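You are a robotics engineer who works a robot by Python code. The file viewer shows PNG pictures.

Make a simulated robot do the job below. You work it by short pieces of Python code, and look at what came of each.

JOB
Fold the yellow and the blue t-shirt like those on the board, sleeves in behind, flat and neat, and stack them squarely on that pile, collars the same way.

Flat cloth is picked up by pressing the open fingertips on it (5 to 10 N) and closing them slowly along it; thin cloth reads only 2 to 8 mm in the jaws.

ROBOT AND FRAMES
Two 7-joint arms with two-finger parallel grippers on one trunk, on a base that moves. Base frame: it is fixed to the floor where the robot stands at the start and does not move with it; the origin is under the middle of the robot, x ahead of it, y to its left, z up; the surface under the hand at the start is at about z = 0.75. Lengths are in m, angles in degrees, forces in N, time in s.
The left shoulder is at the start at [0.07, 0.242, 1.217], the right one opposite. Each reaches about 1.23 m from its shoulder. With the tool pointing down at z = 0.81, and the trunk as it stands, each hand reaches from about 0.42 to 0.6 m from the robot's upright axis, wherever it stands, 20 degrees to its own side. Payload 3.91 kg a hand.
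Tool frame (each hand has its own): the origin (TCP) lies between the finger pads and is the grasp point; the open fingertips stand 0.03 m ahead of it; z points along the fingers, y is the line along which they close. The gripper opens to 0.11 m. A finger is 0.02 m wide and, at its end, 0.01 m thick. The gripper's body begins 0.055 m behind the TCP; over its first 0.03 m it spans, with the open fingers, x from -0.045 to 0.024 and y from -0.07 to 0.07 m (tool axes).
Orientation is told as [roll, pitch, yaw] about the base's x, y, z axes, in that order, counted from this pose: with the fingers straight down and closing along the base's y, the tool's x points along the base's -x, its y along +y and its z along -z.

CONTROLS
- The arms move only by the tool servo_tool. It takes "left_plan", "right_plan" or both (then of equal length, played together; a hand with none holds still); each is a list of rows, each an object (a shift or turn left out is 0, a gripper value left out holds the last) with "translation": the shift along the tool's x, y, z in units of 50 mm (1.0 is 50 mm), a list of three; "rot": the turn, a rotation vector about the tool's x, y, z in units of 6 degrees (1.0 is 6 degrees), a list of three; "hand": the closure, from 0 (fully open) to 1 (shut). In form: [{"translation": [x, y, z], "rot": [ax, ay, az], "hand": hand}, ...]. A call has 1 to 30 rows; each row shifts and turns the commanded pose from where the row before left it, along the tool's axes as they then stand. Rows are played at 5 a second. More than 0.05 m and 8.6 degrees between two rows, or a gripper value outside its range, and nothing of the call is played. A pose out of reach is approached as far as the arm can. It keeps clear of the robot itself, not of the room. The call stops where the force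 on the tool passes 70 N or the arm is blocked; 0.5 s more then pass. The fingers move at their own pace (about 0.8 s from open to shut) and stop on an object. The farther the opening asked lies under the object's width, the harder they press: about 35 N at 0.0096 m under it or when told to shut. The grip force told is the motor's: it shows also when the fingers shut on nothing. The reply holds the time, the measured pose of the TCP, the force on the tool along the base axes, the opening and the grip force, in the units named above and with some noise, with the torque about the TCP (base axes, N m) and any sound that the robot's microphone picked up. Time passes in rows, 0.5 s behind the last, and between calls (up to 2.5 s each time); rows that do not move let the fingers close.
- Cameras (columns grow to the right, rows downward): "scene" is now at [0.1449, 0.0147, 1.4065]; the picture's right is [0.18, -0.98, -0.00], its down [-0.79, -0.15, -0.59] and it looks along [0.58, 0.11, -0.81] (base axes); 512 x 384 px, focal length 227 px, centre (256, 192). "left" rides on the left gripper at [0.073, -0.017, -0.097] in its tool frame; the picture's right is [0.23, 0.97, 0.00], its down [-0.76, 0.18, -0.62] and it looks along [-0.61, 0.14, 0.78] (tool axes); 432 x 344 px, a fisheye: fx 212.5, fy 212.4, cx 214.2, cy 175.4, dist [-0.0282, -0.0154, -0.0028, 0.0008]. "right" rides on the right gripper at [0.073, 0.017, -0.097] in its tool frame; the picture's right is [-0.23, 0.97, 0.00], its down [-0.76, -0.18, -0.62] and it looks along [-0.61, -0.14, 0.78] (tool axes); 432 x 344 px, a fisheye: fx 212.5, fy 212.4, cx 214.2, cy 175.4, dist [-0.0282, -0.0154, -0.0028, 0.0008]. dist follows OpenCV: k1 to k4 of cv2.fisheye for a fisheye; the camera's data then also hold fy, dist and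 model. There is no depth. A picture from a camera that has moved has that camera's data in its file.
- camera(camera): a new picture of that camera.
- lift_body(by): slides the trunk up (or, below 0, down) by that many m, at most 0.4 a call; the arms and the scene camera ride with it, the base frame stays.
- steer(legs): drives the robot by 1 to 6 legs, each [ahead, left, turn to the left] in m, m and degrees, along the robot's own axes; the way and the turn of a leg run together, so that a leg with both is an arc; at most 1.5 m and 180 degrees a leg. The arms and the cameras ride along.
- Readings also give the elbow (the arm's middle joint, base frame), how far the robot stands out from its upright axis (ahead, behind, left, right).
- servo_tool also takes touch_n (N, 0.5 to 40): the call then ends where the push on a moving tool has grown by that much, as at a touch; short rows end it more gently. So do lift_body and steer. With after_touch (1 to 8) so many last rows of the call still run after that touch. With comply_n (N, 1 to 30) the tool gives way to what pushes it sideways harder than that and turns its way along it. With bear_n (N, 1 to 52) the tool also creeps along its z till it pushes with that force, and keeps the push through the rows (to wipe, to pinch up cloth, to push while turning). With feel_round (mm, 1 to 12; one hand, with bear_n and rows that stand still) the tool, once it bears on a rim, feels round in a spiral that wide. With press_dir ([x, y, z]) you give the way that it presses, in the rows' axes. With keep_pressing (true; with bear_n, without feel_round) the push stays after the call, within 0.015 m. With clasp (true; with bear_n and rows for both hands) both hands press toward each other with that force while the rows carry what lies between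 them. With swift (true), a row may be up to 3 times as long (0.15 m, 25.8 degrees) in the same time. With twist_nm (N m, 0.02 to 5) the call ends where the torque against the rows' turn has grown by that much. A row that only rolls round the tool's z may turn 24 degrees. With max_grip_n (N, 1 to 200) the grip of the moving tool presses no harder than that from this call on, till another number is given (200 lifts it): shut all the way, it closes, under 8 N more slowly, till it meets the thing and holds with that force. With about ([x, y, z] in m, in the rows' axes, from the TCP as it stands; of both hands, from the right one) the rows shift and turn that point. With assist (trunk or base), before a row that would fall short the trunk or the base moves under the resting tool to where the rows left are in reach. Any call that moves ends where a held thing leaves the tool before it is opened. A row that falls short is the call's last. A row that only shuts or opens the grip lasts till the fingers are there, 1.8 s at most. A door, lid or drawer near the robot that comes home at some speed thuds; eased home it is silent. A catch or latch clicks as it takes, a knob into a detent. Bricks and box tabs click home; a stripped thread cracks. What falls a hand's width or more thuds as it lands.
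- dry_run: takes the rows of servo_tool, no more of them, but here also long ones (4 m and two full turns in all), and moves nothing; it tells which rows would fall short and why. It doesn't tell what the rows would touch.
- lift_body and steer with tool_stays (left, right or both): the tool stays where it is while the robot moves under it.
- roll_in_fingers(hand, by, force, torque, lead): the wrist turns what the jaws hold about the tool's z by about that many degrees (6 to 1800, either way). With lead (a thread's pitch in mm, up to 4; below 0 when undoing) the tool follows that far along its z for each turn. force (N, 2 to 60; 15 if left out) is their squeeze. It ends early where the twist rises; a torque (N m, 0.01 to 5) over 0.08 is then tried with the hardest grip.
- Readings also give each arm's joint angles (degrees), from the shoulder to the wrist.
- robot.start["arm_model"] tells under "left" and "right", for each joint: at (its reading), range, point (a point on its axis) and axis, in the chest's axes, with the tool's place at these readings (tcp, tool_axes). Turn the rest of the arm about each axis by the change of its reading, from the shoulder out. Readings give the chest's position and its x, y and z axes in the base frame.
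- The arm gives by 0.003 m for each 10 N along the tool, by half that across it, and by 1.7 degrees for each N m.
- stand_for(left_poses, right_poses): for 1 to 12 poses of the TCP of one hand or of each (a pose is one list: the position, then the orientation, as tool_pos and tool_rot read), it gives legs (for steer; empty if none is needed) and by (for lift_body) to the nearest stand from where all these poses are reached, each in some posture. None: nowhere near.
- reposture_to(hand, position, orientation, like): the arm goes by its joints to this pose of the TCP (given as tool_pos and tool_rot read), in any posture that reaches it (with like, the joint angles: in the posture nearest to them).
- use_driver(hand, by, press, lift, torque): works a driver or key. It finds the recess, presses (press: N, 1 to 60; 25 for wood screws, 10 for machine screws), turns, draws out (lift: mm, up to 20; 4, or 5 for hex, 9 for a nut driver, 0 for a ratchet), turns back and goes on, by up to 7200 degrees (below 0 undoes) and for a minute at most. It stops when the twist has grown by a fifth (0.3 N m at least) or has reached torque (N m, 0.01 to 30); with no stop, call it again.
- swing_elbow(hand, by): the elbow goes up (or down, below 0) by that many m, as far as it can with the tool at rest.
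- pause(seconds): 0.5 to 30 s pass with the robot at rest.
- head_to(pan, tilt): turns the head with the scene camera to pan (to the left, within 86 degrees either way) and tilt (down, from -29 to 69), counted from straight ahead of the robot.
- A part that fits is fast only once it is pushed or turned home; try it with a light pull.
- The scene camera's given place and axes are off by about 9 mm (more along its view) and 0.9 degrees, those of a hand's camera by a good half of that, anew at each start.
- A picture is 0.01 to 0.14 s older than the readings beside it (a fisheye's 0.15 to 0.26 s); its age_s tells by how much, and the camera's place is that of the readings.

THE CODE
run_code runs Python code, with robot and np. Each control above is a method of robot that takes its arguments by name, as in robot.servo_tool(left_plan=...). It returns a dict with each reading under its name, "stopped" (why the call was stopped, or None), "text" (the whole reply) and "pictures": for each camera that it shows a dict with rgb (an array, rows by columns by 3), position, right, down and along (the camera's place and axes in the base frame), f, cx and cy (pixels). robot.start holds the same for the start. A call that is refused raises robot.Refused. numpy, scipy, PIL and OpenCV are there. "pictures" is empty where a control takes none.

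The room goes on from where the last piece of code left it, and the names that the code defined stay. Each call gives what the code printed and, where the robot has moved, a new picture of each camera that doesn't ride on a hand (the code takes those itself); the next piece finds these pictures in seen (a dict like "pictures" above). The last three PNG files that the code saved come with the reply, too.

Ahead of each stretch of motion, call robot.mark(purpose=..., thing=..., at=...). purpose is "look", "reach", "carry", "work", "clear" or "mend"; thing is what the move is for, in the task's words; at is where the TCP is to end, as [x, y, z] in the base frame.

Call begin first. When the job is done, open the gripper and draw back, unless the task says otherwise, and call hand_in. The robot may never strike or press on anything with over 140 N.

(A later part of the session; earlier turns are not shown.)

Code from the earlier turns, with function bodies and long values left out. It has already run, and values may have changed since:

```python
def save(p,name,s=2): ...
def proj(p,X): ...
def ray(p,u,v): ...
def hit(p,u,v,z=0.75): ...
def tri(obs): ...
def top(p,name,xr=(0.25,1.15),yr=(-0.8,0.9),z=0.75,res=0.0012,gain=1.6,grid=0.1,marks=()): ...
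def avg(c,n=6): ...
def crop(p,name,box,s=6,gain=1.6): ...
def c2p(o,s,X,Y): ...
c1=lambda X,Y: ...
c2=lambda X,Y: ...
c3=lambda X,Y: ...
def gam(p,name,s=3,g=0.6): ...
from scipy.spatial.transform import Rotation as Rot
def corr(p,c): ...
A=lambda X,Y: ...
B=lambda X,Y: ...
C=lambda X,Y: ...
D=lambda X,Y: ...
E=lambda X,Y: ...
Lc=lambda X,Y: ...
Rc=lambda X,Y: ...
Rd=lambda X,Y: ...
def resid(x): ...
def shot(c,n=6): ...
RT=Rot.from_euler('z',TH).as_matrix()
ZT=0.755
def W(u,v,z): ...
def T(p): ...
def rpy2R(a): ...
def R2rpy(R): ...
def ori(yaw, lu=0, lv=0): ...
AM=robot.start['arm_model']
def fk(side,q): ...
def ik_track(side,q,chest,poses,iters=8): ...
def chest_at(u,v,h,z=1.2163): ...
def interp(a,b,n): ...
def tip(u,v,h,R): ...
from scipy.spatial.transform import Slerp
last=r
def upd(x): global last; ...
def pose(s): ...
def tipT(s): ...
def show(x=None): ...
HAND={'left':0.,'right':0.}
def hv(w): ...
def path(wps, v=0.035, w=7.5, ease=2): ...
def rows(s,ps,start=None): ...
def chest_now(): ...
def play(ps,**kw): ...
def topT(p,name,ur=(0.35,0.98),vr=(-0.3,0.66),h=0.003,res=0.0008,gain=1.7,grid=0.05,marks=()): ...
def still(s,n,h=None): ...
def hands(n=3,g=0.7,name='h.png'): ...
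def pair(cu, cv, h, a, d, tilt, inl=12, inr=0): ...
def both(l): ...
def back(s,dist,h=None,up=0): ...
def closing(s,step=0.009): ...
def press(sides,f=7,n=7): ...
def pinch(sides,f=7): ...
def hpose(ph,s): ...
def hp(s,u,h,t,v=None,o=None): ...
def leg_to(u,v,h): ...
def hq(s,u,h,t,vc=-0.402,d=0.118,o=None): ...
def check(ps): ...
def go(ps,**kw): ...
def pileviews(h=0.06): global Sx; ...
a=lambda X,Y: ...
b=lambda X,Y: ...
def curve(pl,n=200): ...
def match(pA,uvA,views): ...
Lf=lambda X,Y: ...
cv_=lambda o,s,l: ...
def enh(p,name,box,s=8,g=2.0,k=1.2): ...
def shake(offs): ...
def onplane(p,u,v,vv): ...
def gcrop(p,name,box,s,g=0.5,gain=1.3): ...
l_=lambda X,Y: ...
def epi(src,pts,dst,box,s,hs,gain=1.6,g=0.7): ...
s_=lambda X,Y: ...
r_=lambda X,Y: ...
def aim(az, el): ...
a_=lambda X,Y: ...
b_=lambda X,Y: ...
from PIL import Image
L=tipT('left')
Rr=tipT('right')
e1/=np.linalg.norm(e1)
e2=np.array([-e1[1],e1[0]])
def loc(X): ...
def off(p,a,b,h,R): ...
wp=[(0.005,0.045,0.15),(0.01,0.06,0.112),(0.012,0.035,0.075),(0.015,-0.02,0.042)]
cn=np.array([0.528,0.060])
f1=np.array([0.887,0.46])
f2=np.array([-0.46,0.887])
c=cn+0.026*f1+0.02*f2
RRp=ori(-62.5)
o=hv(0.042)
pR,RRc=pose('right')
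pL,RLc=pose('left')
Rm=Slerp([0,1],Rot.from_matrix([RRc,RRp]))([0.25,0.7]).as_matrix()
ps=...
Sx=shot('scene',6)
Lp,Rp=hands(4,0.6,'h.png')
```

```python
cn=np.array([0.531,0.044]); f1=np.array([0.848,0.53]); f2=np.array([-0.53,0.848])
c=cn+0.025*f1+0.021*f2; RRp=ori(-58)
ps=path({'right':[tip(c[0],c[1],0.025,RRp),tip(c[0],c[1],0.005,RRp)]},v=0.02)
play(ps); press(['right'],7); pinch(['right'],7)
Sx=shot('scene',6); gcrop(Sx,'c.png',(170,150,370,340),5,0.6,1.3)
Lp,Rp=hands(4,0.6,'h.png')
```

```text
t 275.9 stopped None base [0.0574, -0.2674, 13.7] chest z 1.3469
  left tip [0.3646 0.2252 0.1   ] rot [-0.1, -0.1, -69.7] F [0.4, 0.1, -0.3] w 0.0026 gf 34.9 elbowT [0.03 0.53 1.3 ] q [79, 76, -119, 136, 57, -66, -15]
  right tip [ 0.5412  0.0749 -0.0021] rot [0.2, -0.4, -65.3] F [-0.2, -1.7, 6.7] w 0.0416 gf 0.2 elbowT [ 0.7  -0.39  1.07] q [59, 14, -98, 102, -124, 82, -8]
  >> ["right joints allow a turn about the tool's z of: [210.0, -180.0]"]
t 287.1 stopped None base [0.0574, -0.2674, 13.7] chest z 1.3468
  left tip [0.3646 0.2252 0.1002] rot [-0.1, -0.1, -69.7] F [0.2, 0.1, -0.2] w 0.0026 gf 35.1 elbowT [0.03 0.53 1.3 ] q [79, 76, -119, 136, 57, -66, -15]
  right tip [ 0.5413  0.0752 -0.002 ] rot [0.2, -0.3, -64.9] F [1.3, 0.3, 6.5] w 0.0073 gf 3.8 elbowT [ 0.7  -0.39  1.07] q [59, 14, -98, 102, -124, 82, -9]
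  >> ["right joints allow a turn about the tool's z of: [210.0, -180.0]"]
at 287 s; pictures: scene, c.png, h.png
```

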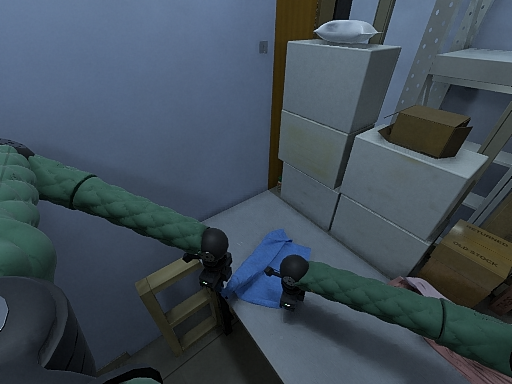

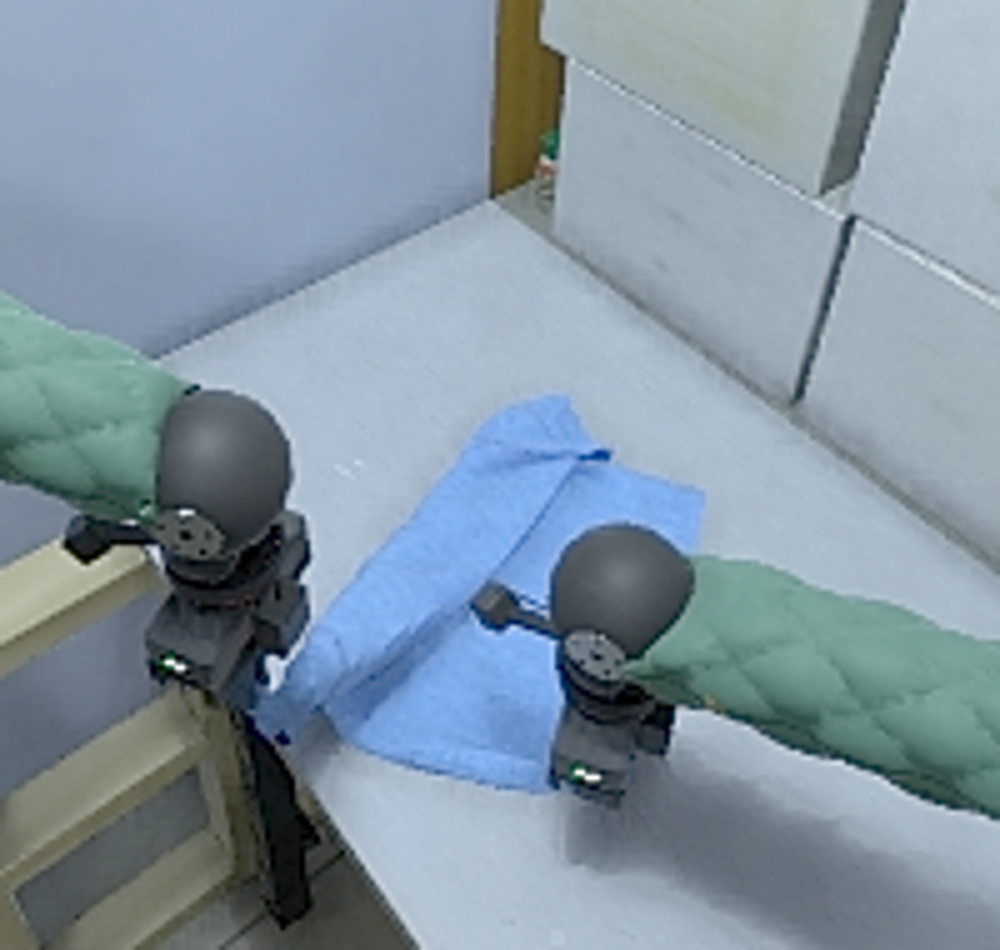

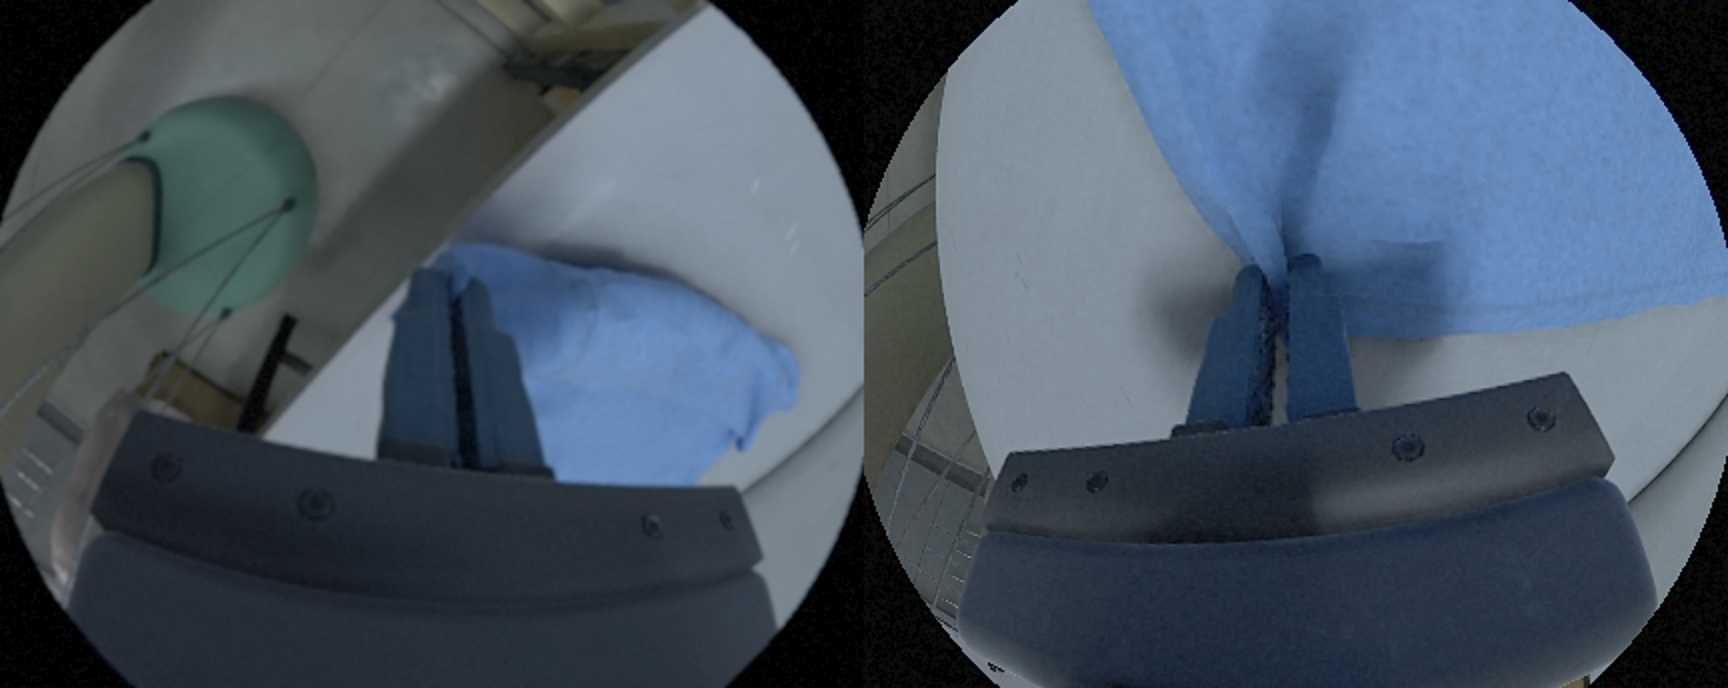

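```python
def oy(yaw,lean):
    # lean toward the pair's own -v side by 'lean' (positive = toward the print side)
    return RT@Rot.from_euler('z',yaw,degrees=True).as_matrix()@RT.T@ori(0,0,-lean)
wp=[((0.38,0.25,0.165),(0.555,0.055,0.07),-58,0),((0.465,0.295,0.33),(0.64,0.075,0.25),-54,8),((0.55,0.325,0.48),(0.75,0.125,0.41),-45,18),((0.55,0.345,0.525),(0.808,0.228,0.455),-25,26),((0.53,0.355,0.525),(0.818,0.355,0.455),0,30)]
ps=path({'left':[tip(*a,oy(y,l)) for a,b,y,l in wp],'right':[tip(*b,oy(y,l)) for a,b,y,l in wp]},v=0.032)
check(ps)
for s in ps:
    t=ik_track(s,last[s+'_joint angles'],chest_now(),[(a,b) for a,b,_ in ps[s]])
    for x in t[::4]+[t[-1]]: print(s,x[0].round(0),T(x[1]).round(2))
print(AM['left']['range'])
```

```text
left 25 rows; elbow min [-0.    0.53  1.3 ] max [0.12 0.54 1.43] q [ 111.   66.  -99.  125.   78. -111.   33.] err 0.0001
right 25 rows; elbow min [ 0.7  -0.42  1.08] max [ 0.77 -0.24  1.32] q [ 85.   1. -75.  66. -98.  71. -96.] err 0.0001
every row is in reach
left [  80.   75. -118.  135.   60.  -67.  -16.] [0.03 0.53 1.3 ]
left [  88.   79. -112.  137.   70.  -74.  -17.] [-0.    0.53  1.33]
left [  96.   78. -106.  135.   77.  -81.  -18.] [0.01 0.53 1.35]
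left [ 103.   74. -100.  130.   82.  -87.  -14.] [0.05 0.54 1.38]
left [108.  70. -97. 127.  81. -93.  -6.] [0.08 0.53 1.41]
left [ 111.   67.  -98.  126.   77. -103.   15.] [0.1  0.53 1.43]
left [ 111.   66.  -99.  125.   78. -111.   33.] [0.12 0.53 1.43]
left [ 111.   66.  -99.  125.   78. -111.   33.] [0.12 0.53 1.43]
right [  60.   15.  -98.  102. -123.   82.  -10.] [ 0.7  -0.39  1.08]
right [  66.   19.  -94.  110. -117.   87.   -9.] [ 0.73 -0.42  1.13]
right [  73.   20.  -89.  111. -113.   90.  -14.] [ 0.76 -0.42  1.2 ]
right [  80.   21.  -84.  108. -109.   90.  -24.] [ 0.77 -0.42  1.27]
right [  85.   19.  -80.  100. -108.   86.  -39.] [ 0.77 -0.41  1.31]
right [  86.   11.  -78.   83. -105.   75.  -69.] [ 0.76 -0.33  1.32]
right [ 85.   1. -75.  66. -98.  71. -96.] [ 0.73 -0.24  1.31]
right [ 85.   1. -75.  66. -98.  71. -96.] [ 0.73 -0.24  1.31]
[[-66.0, 170.0], [-23.0, 147.0], [-147.0, 147.0], [2.0, 144.0], [-164.0, 164.0], [-115.0, 115.0], [-172.0, 172.0]]
at 287 s; pictures: scene
```

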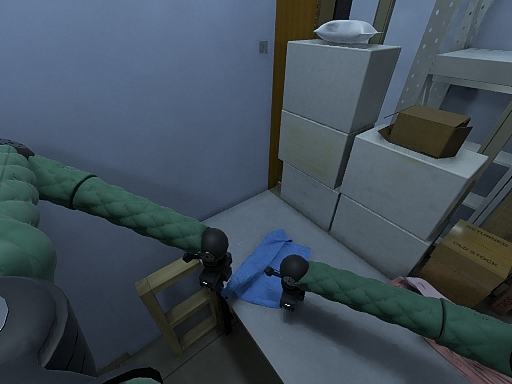

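```python
ps=path({'left':[tip(*a,oy(y,l*0.7)) for a,b,y,l in wp],'right':[tip(*b,oy(y,l)) for a,b,y,l in wp]},v=0.032)
robot.mark(purpose='carry',thing='blue t-shirt',at=ps['left'][-1][0].tolist())
go(ps)
Sx=shot('scene',6); gcrop(Sx,'c.png',(150,70,370,290),5,0.6,1.3)
Lp,Rp=hands(4,0.6,'h.png')
```

```text
left 25 rows; elbow min [-0.    0.53  1.3 ] max [0.1  0.54 1.43] q [ 111.   67.  -98.  123.   85. -107.   31.] err 0.0001
right 25 rows; elbow min [ 0.7  -0.42  1.08] max [ 0.77 -0.24  1.32] q [ 85.   1. -75.  66. -98.  71. -96.] err 0.0001
every row is in reach
t 293.0 stopped None base [0.0574, -0.2674, 13.8] chest z 1.3465
  left tip [0.529  0.3557 0.5252] rot [21.0, -0.1, -6.8] F [0.2, -0.2, 0.1] w 0.0026 gf 35.1 elbowT [0.09 0.53 1.43] q [112, 68, -97, 125, 86, -108, 32]
  right tip [0.8205 0.354  0.4506] rot [30.1, 0.2, -7.1] F [0.3, 0.1, 0.6] w 0.0033 gf 33.1 elbowT [ 0.74 -0.25  1.31] q [85, 2, -75, 69, -98, 71, -94]
  >> ["left joints allow a turn about the tool's z of: [200.0, -140.0]", "right joints allow a turn about the tool's z of: [270.0, -70.0]"]
at 294 s; pictures: scene, c.png, h.png
```

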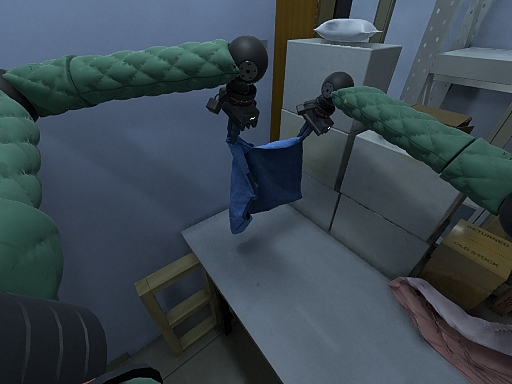

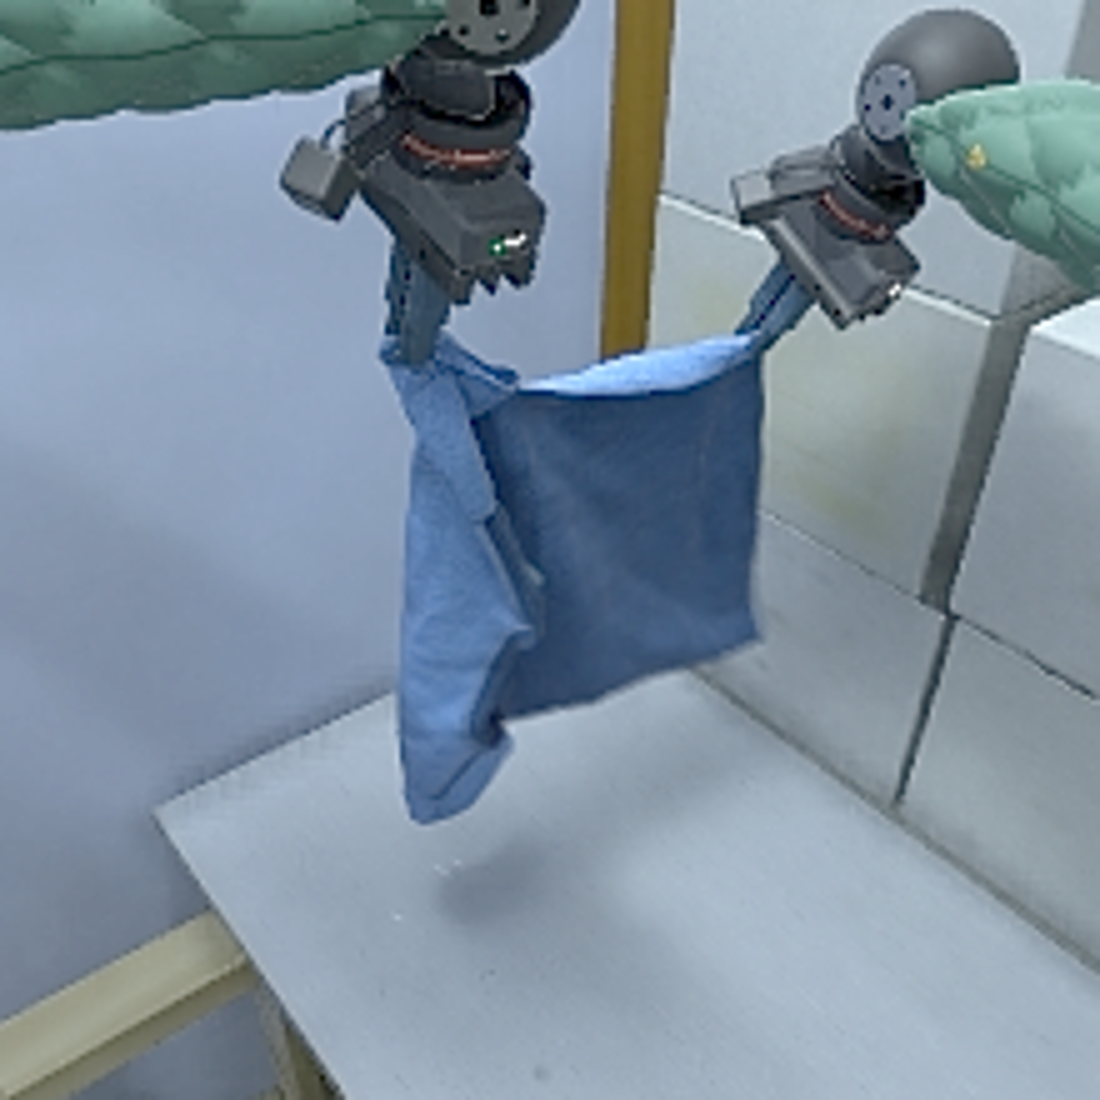

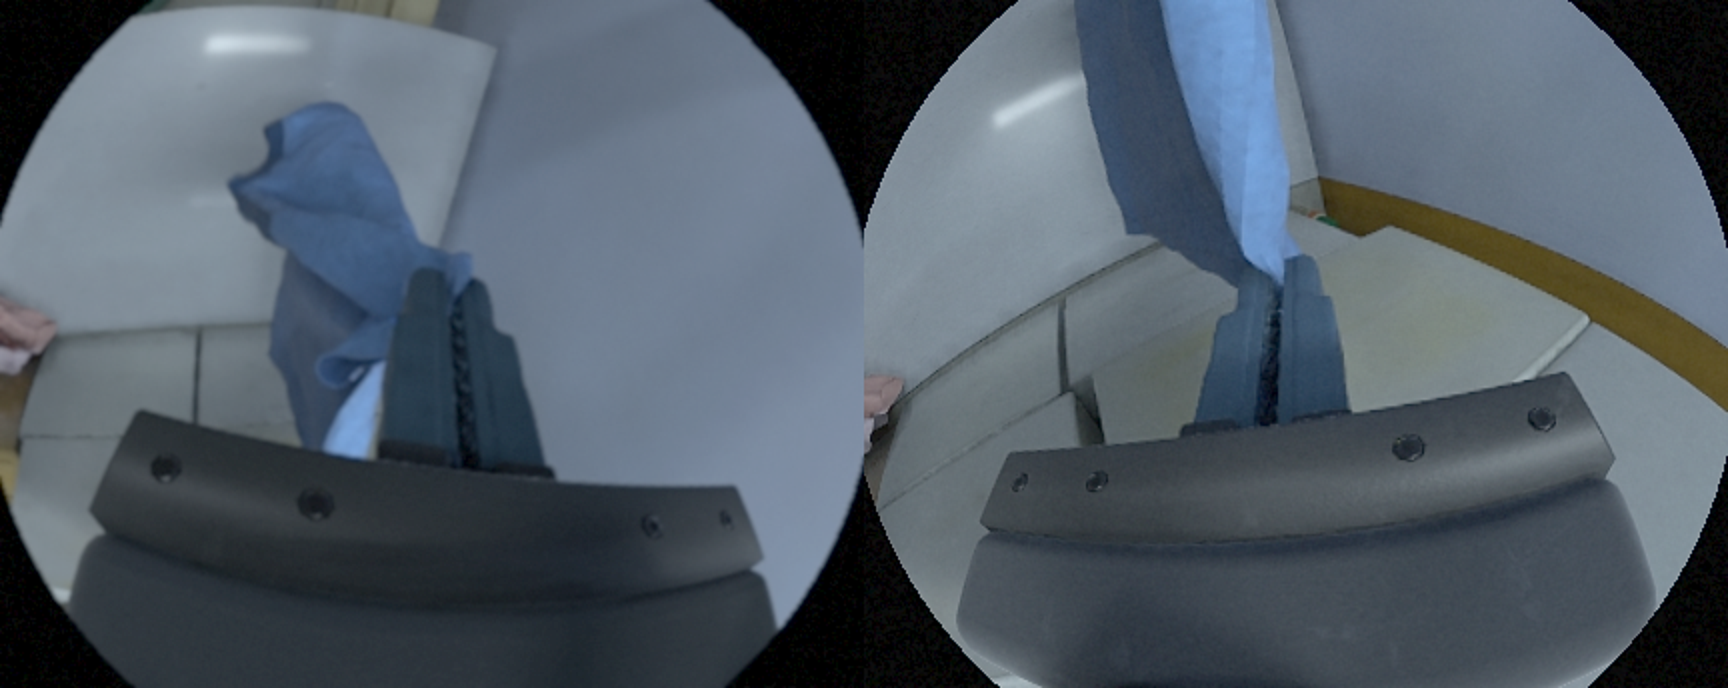

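```python
Sx=shot('scene',16); gcrop(Sx,'c.png',(215,125,315,245),9,0.6,1.5)
Lp,Rp=hands(8,0.6,'h.png'); gcrop(Lp,'a.png',(90,35,260,240),5,0.6,1.5)
```

```text
at 295 s; pictures: c.png, h.png, a.png
```

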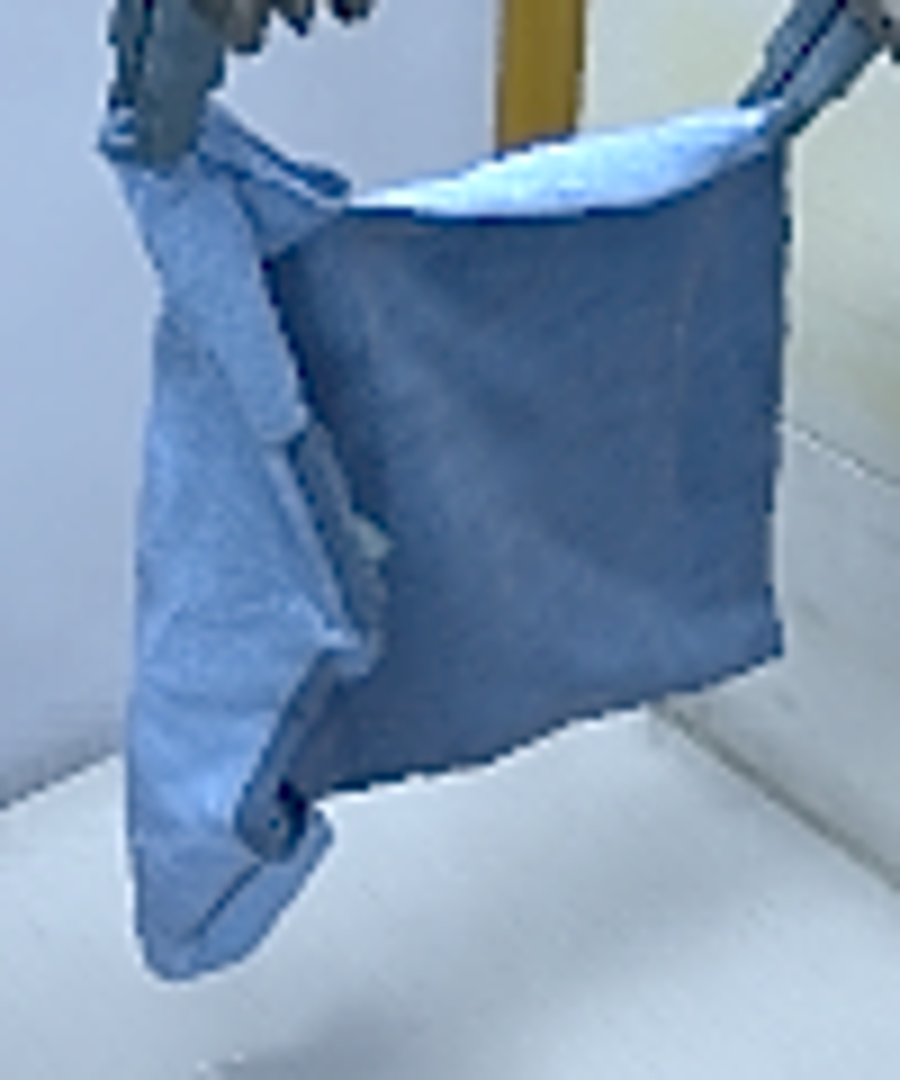

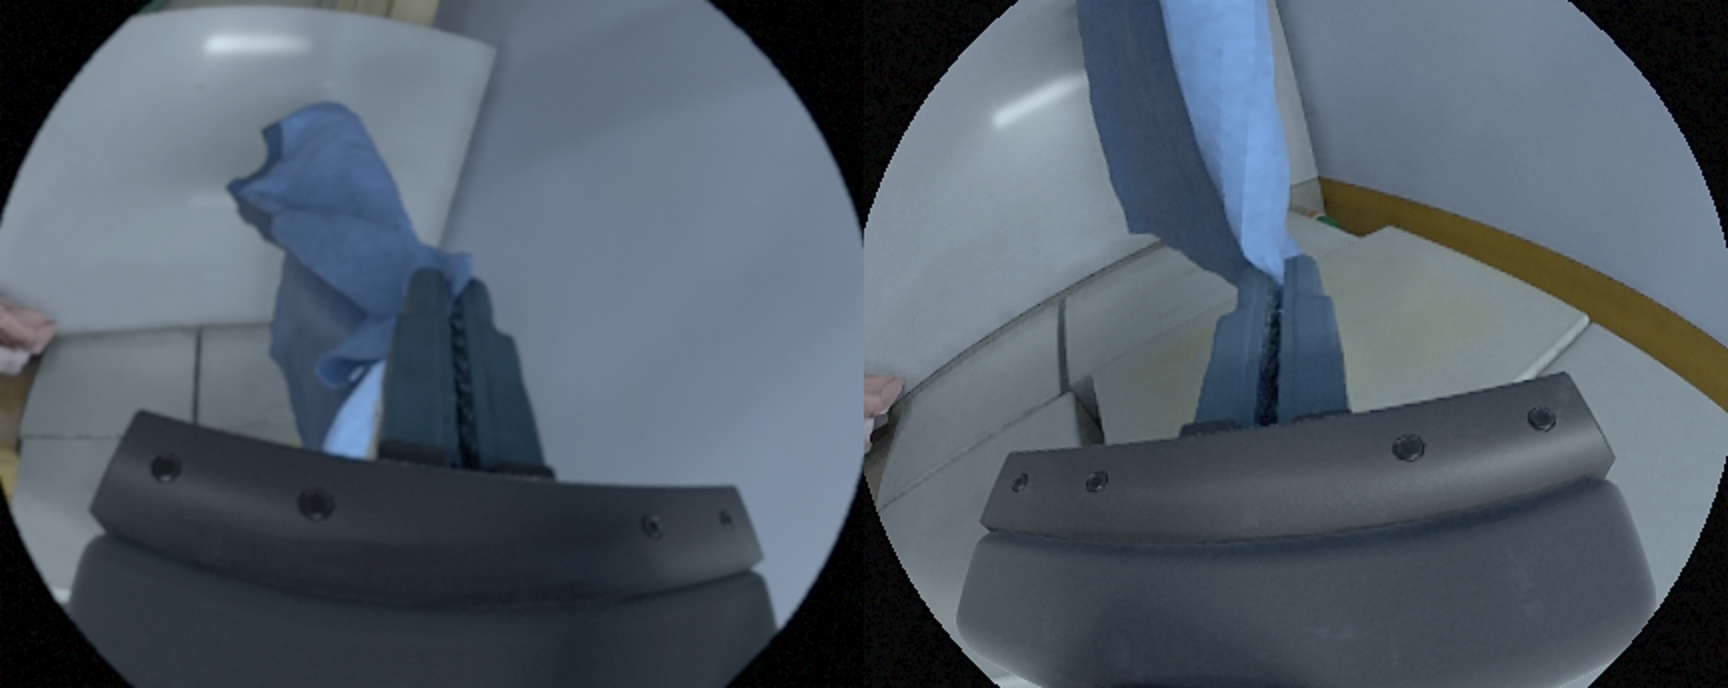

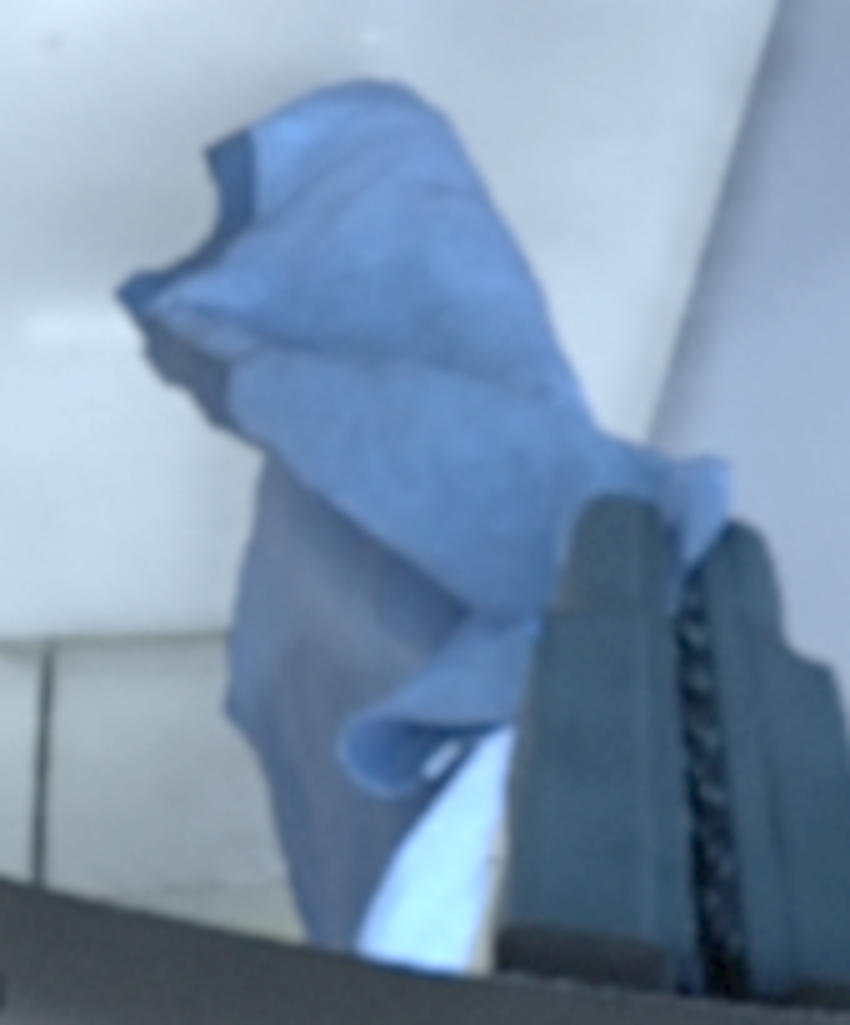

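```python
for n,a,b in [('low collar tip',(365,665),(120,293)),('low shoulder',(280,855),(210,150)),('bottom',(175,975),(370,82)),('up collar',(300,430),(235,425)),('hem low',(783,655),(228,712)),('cuff low end',(345,185),(350,770))]:
    X,e=tri([(Sx,*c2p((215,125),9,*a)),(Lp,*c2p((90,35),5,*b))]); print(n,(T(X)-[0,0,ZT]).round(3),e)
```

```text
low collar tip [0.552 0.277 0.354] [array([-0.2,  0.1]), array([-0.2,  0.3])]
low shoulder [0.53  0.3   0.256] [array([-0.1,  0. ]), array([-0.1,  0.1])]
bottom [0.519 0.372 0.133] [array([-0.7,  0.1]), array([-0.8,  0.9])]
up collar [0.551 0.307 0.437] [array([ 0.5, -0.3]), array([ 0.6, -1.6])]
hem low [0.852 0.325 0.177] [array([ 0.3, -0.3]), array([ 0.1, -0.7])]
cuff low end [0.58  0.321 0.511] [array([ 0. , -0.1]), array([ 0. , -0.2])]
at 295 s; pictures: none, as the robot has not moved
```

```python
RL2=pose('left')[1]; RR2=pose('right')[1]
ps=path({'left':[tip(0.505,0.355,0.485,RL2),tip(0.505,0.355,0.44,RL2)],'right':[tip(0.818,0.355,0.495,RR2),tip(0.798,0.355,0.555,RR2)]},v=0.03)
robot.mark(purpose='work',thing='blue t-shirt collar part',at=ps['right'][-1][0].tolist())
go(ps)
Sx=shot('scene',10); gcrop(Sx,'c.png',(200,100,330,260),7,0.6,1.5)
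Lp,Rp=hands(4,0.6,'h.png')
```

```text
left 6 rows; elbow min [0.08 0.53 1.39] max [0.1  0.54 1.42] q [ 106.   71. -101.  128.   79. -102.   34.] err 0.0002
right 6 rows; elbow min [ 0.73 -0.24  1.31] max [ 0.74 -0.23  1.36] q [ 91.   0. -72.  67. -95.  76. -93.] err 0.0001
every row is in reach
t 296.8 stopped None base [0.0574, -0.2674, 13.7] chest z 1.3463
  left tip [0.5054 0.3547 0.4403] rot [21.1, -0.2, -6.8] F [0.2, 0.0, 0.7] w 0.0026 gf 35.0 elbowT [0.07 0.53 1.4 ] q [107, 72, -101, 130, 79, -103, 34]
  right tip [0.7978 0.3546 0.5551] rot [30.0, 0.1, -7.0] F [0.1, 0.0, -0.2] w 0.0033 gf 34.3 elbowT [ 0.74 -0.25  1.37] q [91, 1, -72, 69, -95, 76, -92]
  >> ["left joints allow a turn about the tool's z of: [200.0, -140.0]", "right joints allow a turn about the tool's z of: [270.0, -70.0]"]
at 298 s; pictures: scene, c.png, h.png
```

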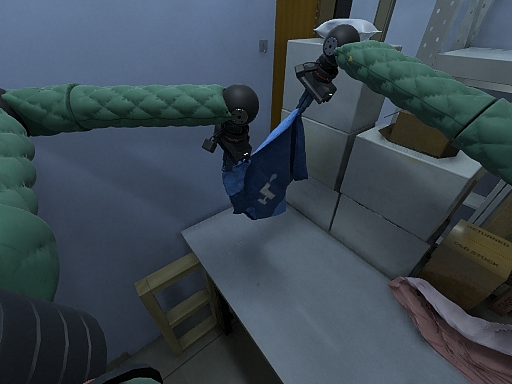

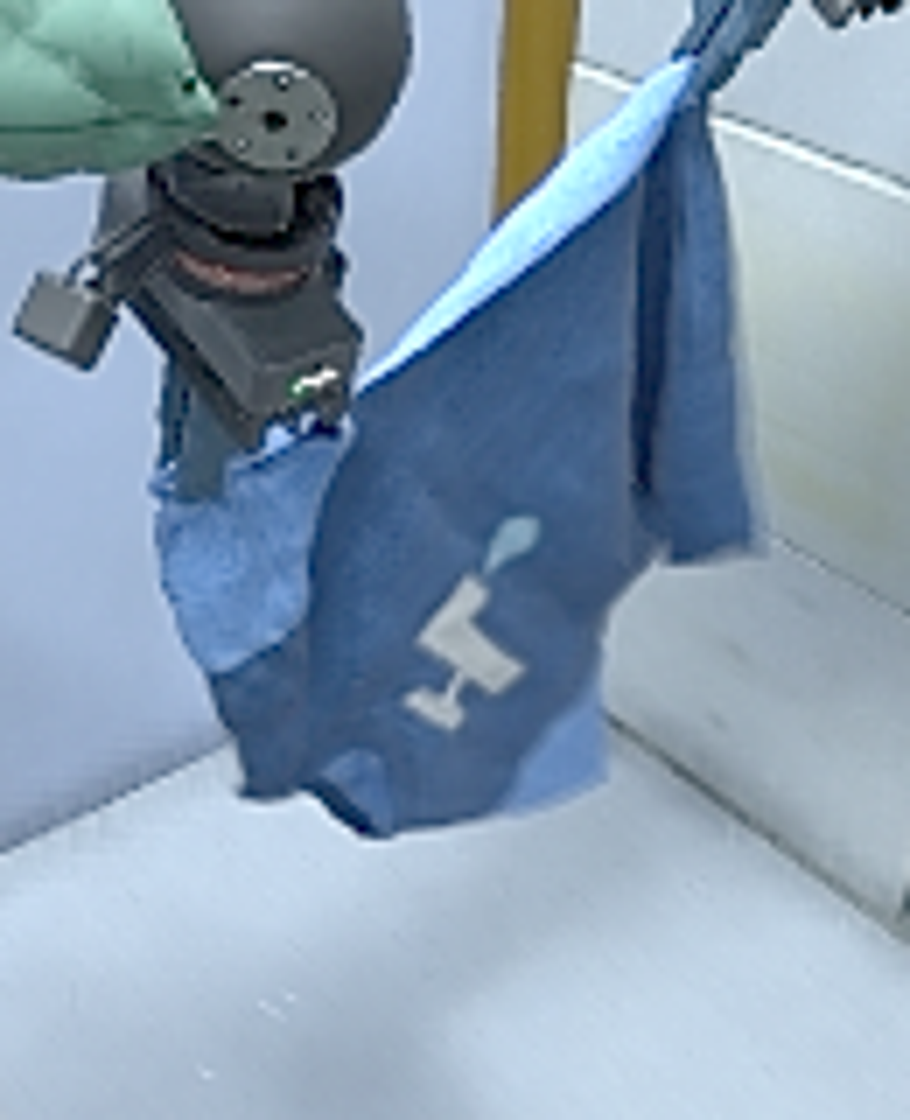

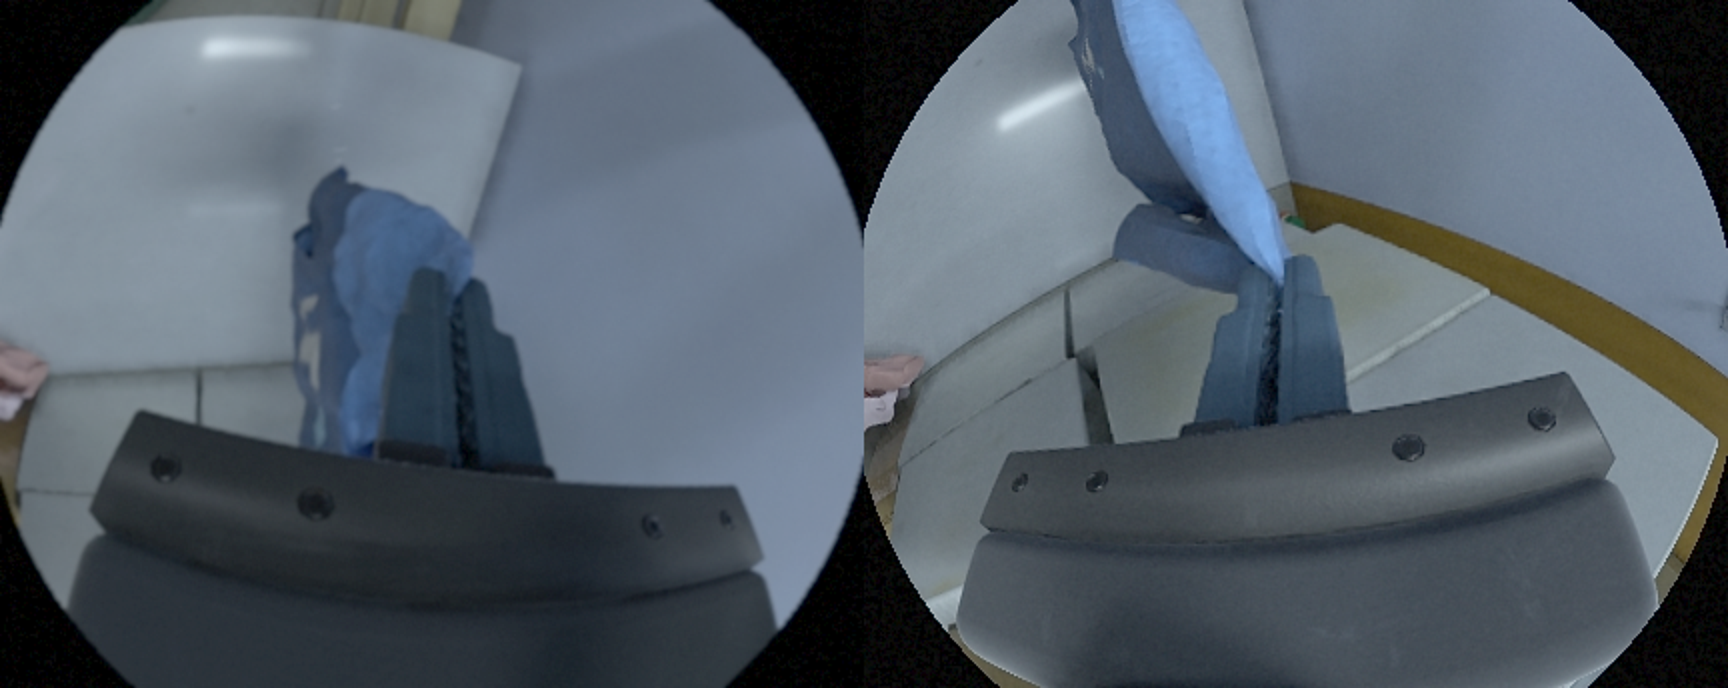

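```python
ps=path({'left':[tip(0.425,0.345,0.465,oy(15,18))],'right':[tip(0.730,0.427,0.462,oy(15,30))]},v=0.022)
robot.mark(purpose='carry',thing='blue t-shirt',at=ps['right'][-1][0].tolist())
go(ps)
Sx=shot('scene',10); gcrop(Sx,'c.png',(180,110,310,280),7,0.6,1.5)
Lp,Rp=hands(4,0.6,'h.png')
```

```text
left 9 rows; elbow min [0.01 0.53 1.39] max [0.08 0.54 1.39] q [ 109.   78.  -99.  134.   87. -108.   48.] err 0.0001
right 9 rows; elbow min [ 0.7  -0.23  1.31] max [ 0.73 -0.17  1.36] q [  85.   -8.  -74.   60.  -93.   73. -108.] err 0.0001
every row is in reach
t 300.5 stopped None base [0.0574, -0.2674, 13.7] chest z 1.3463
  left tip [0.4246 0.344  0.466 ] rot [18.1, 0.1, 8.0] F [0.5, 0.2, 0.2] w 0.0026 gf 34.7 elbowT [0.01 0.53 1.39] q [108, 78, -97, 135, 88, -109, 48]
  right tip [0.7297 0.4272 0.4617] rot [29.8, 0.2, 7.9] F [-0.1, 0.1, 0.4] w 0.0033 gf 34.1 elbowT [ 0.7  -0.18  1.32] q [86, -7, -74, 63, -93, 73, -107]
  >> ["left joints allow a turn about the tool's z of: [220.0, -120.0]", "right joints allow a turn about the tool's z of: [280.0, -60.0]"]
at 302 s; pictures: scene, c.png, h.png
```

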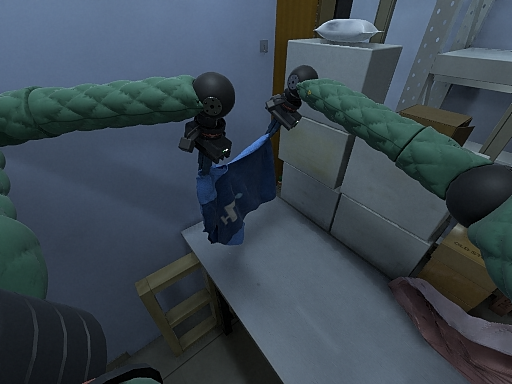

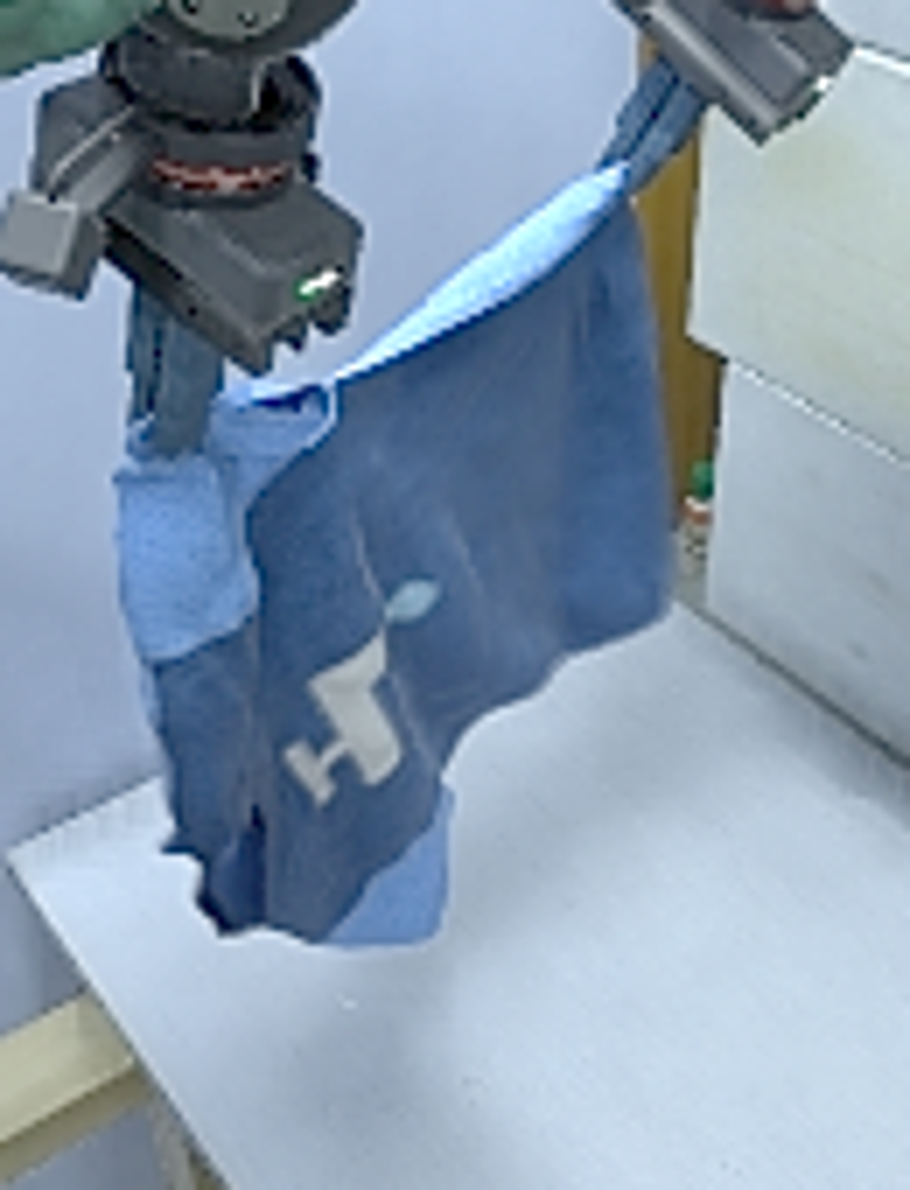

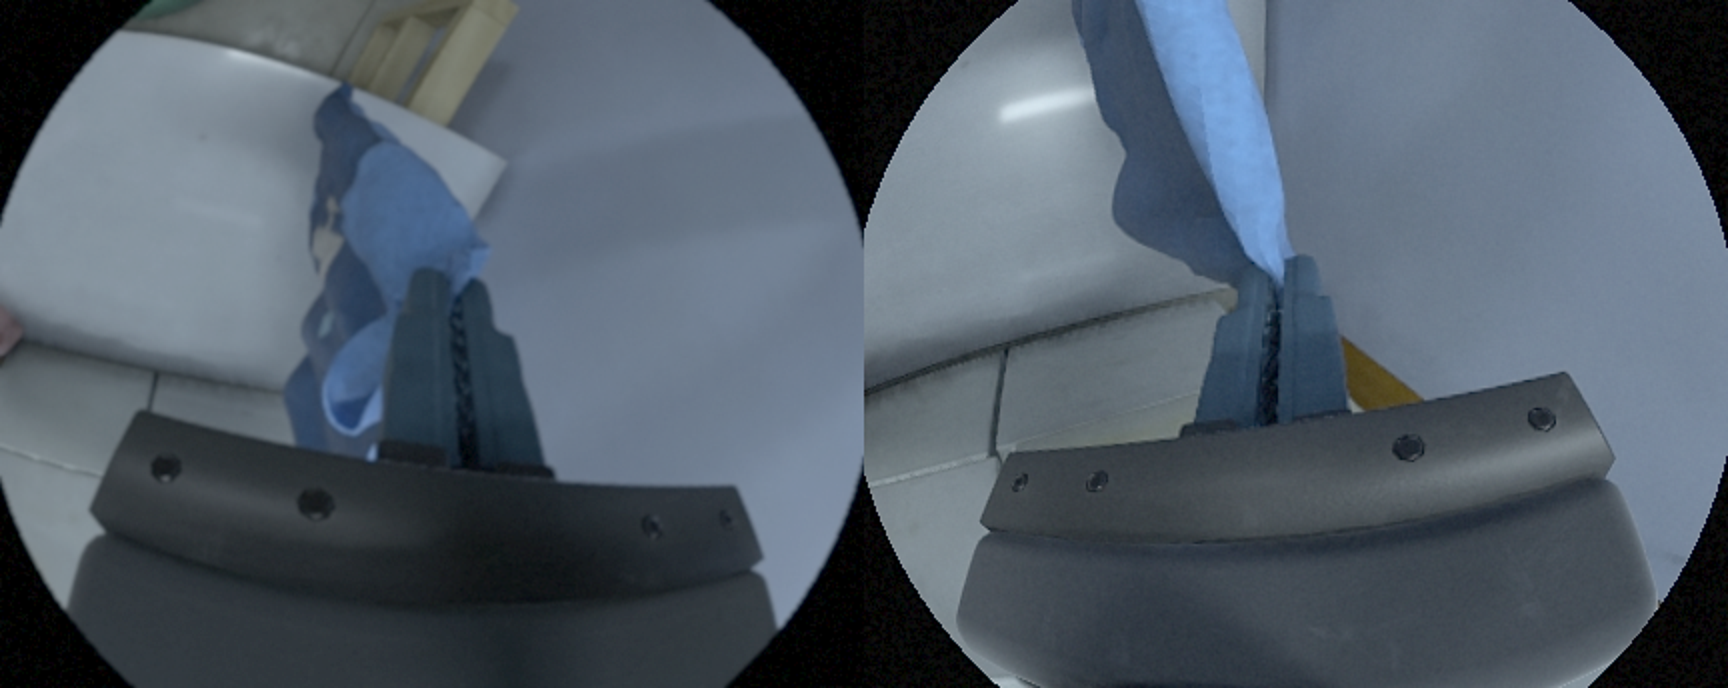

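```python
for n,a,b in [('up collar tip',(165,848),(350/2,85/2))]:
    X,e=tri([(Sx,*c2p((180,110),7,*a)),(Lp,*b)]); print(n,(T(X)-[0,0,ZT]).round(3),e)
ps=path({'left':[tip(0.432,0.343,0.435,oy(12,18))],'right':[tip(0.756,0.412,0.415,oy(12,30))]},v=0.02)
robot.mark(purpose='carry',thing='blue t-shirt',at=tip(0.52,0.0,0.1,oy(12,18))[0].tolist())
go(ps)
Sx=shot('scene',10); gcrop(Sx,'c.png',(180,110,310,280),7,0.6,1.5)
Lp,Rp=hands(4,0.6,'h.png')
```

```text
up collar tip [0.379 0.318 0.287] [array([-0.7,  0.1]), array([-1.1,  1. ])]
left 5 rows; elbow min [0.02 0.54 1.38] max [0.02 0.54 1.38] q [ 105.   77.  -99.  134.   84. -105.   46.] err 0.0001
right 5 rows; elbow min [ 0.7  -0.19  1.29] max [ 0.7  -0.17  1.31] q [  83.   -5.  -76.   61.  -95.   70. -107.] err 0.0001
every row is in reach
t 303.5 stopped None base [0.0574, -0.2674, 13.8] chest z 1.3473
  left tip [0.432  0.3427 0.4344] rot [17.8, 0.1, 5.4] F [1.0, 0.3, 0.3] w 0.0026 gf 34.7 elbowT [0.01 0.53 1.38] q [105, 78, -98, 135, 84, -106, 46]
  right tip [0.7556 0.4121 0.4157] rot [30.5, -0.1, 4.8] F [-0.7, 0.1, 0.5] w 0.0033 gf 33.6 elbowT [ 0.71 -0.2   1.29] q [83, -4, -75, 64, -96, 70, -105]
  >> ["left joints allow a turn about the tool's z of: [210.0, -120.0]", "right joints allow a turn about the tool's z of: [280.0, -60.0]"]
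at 305 s; pictures: scene, c.png, h.png
```

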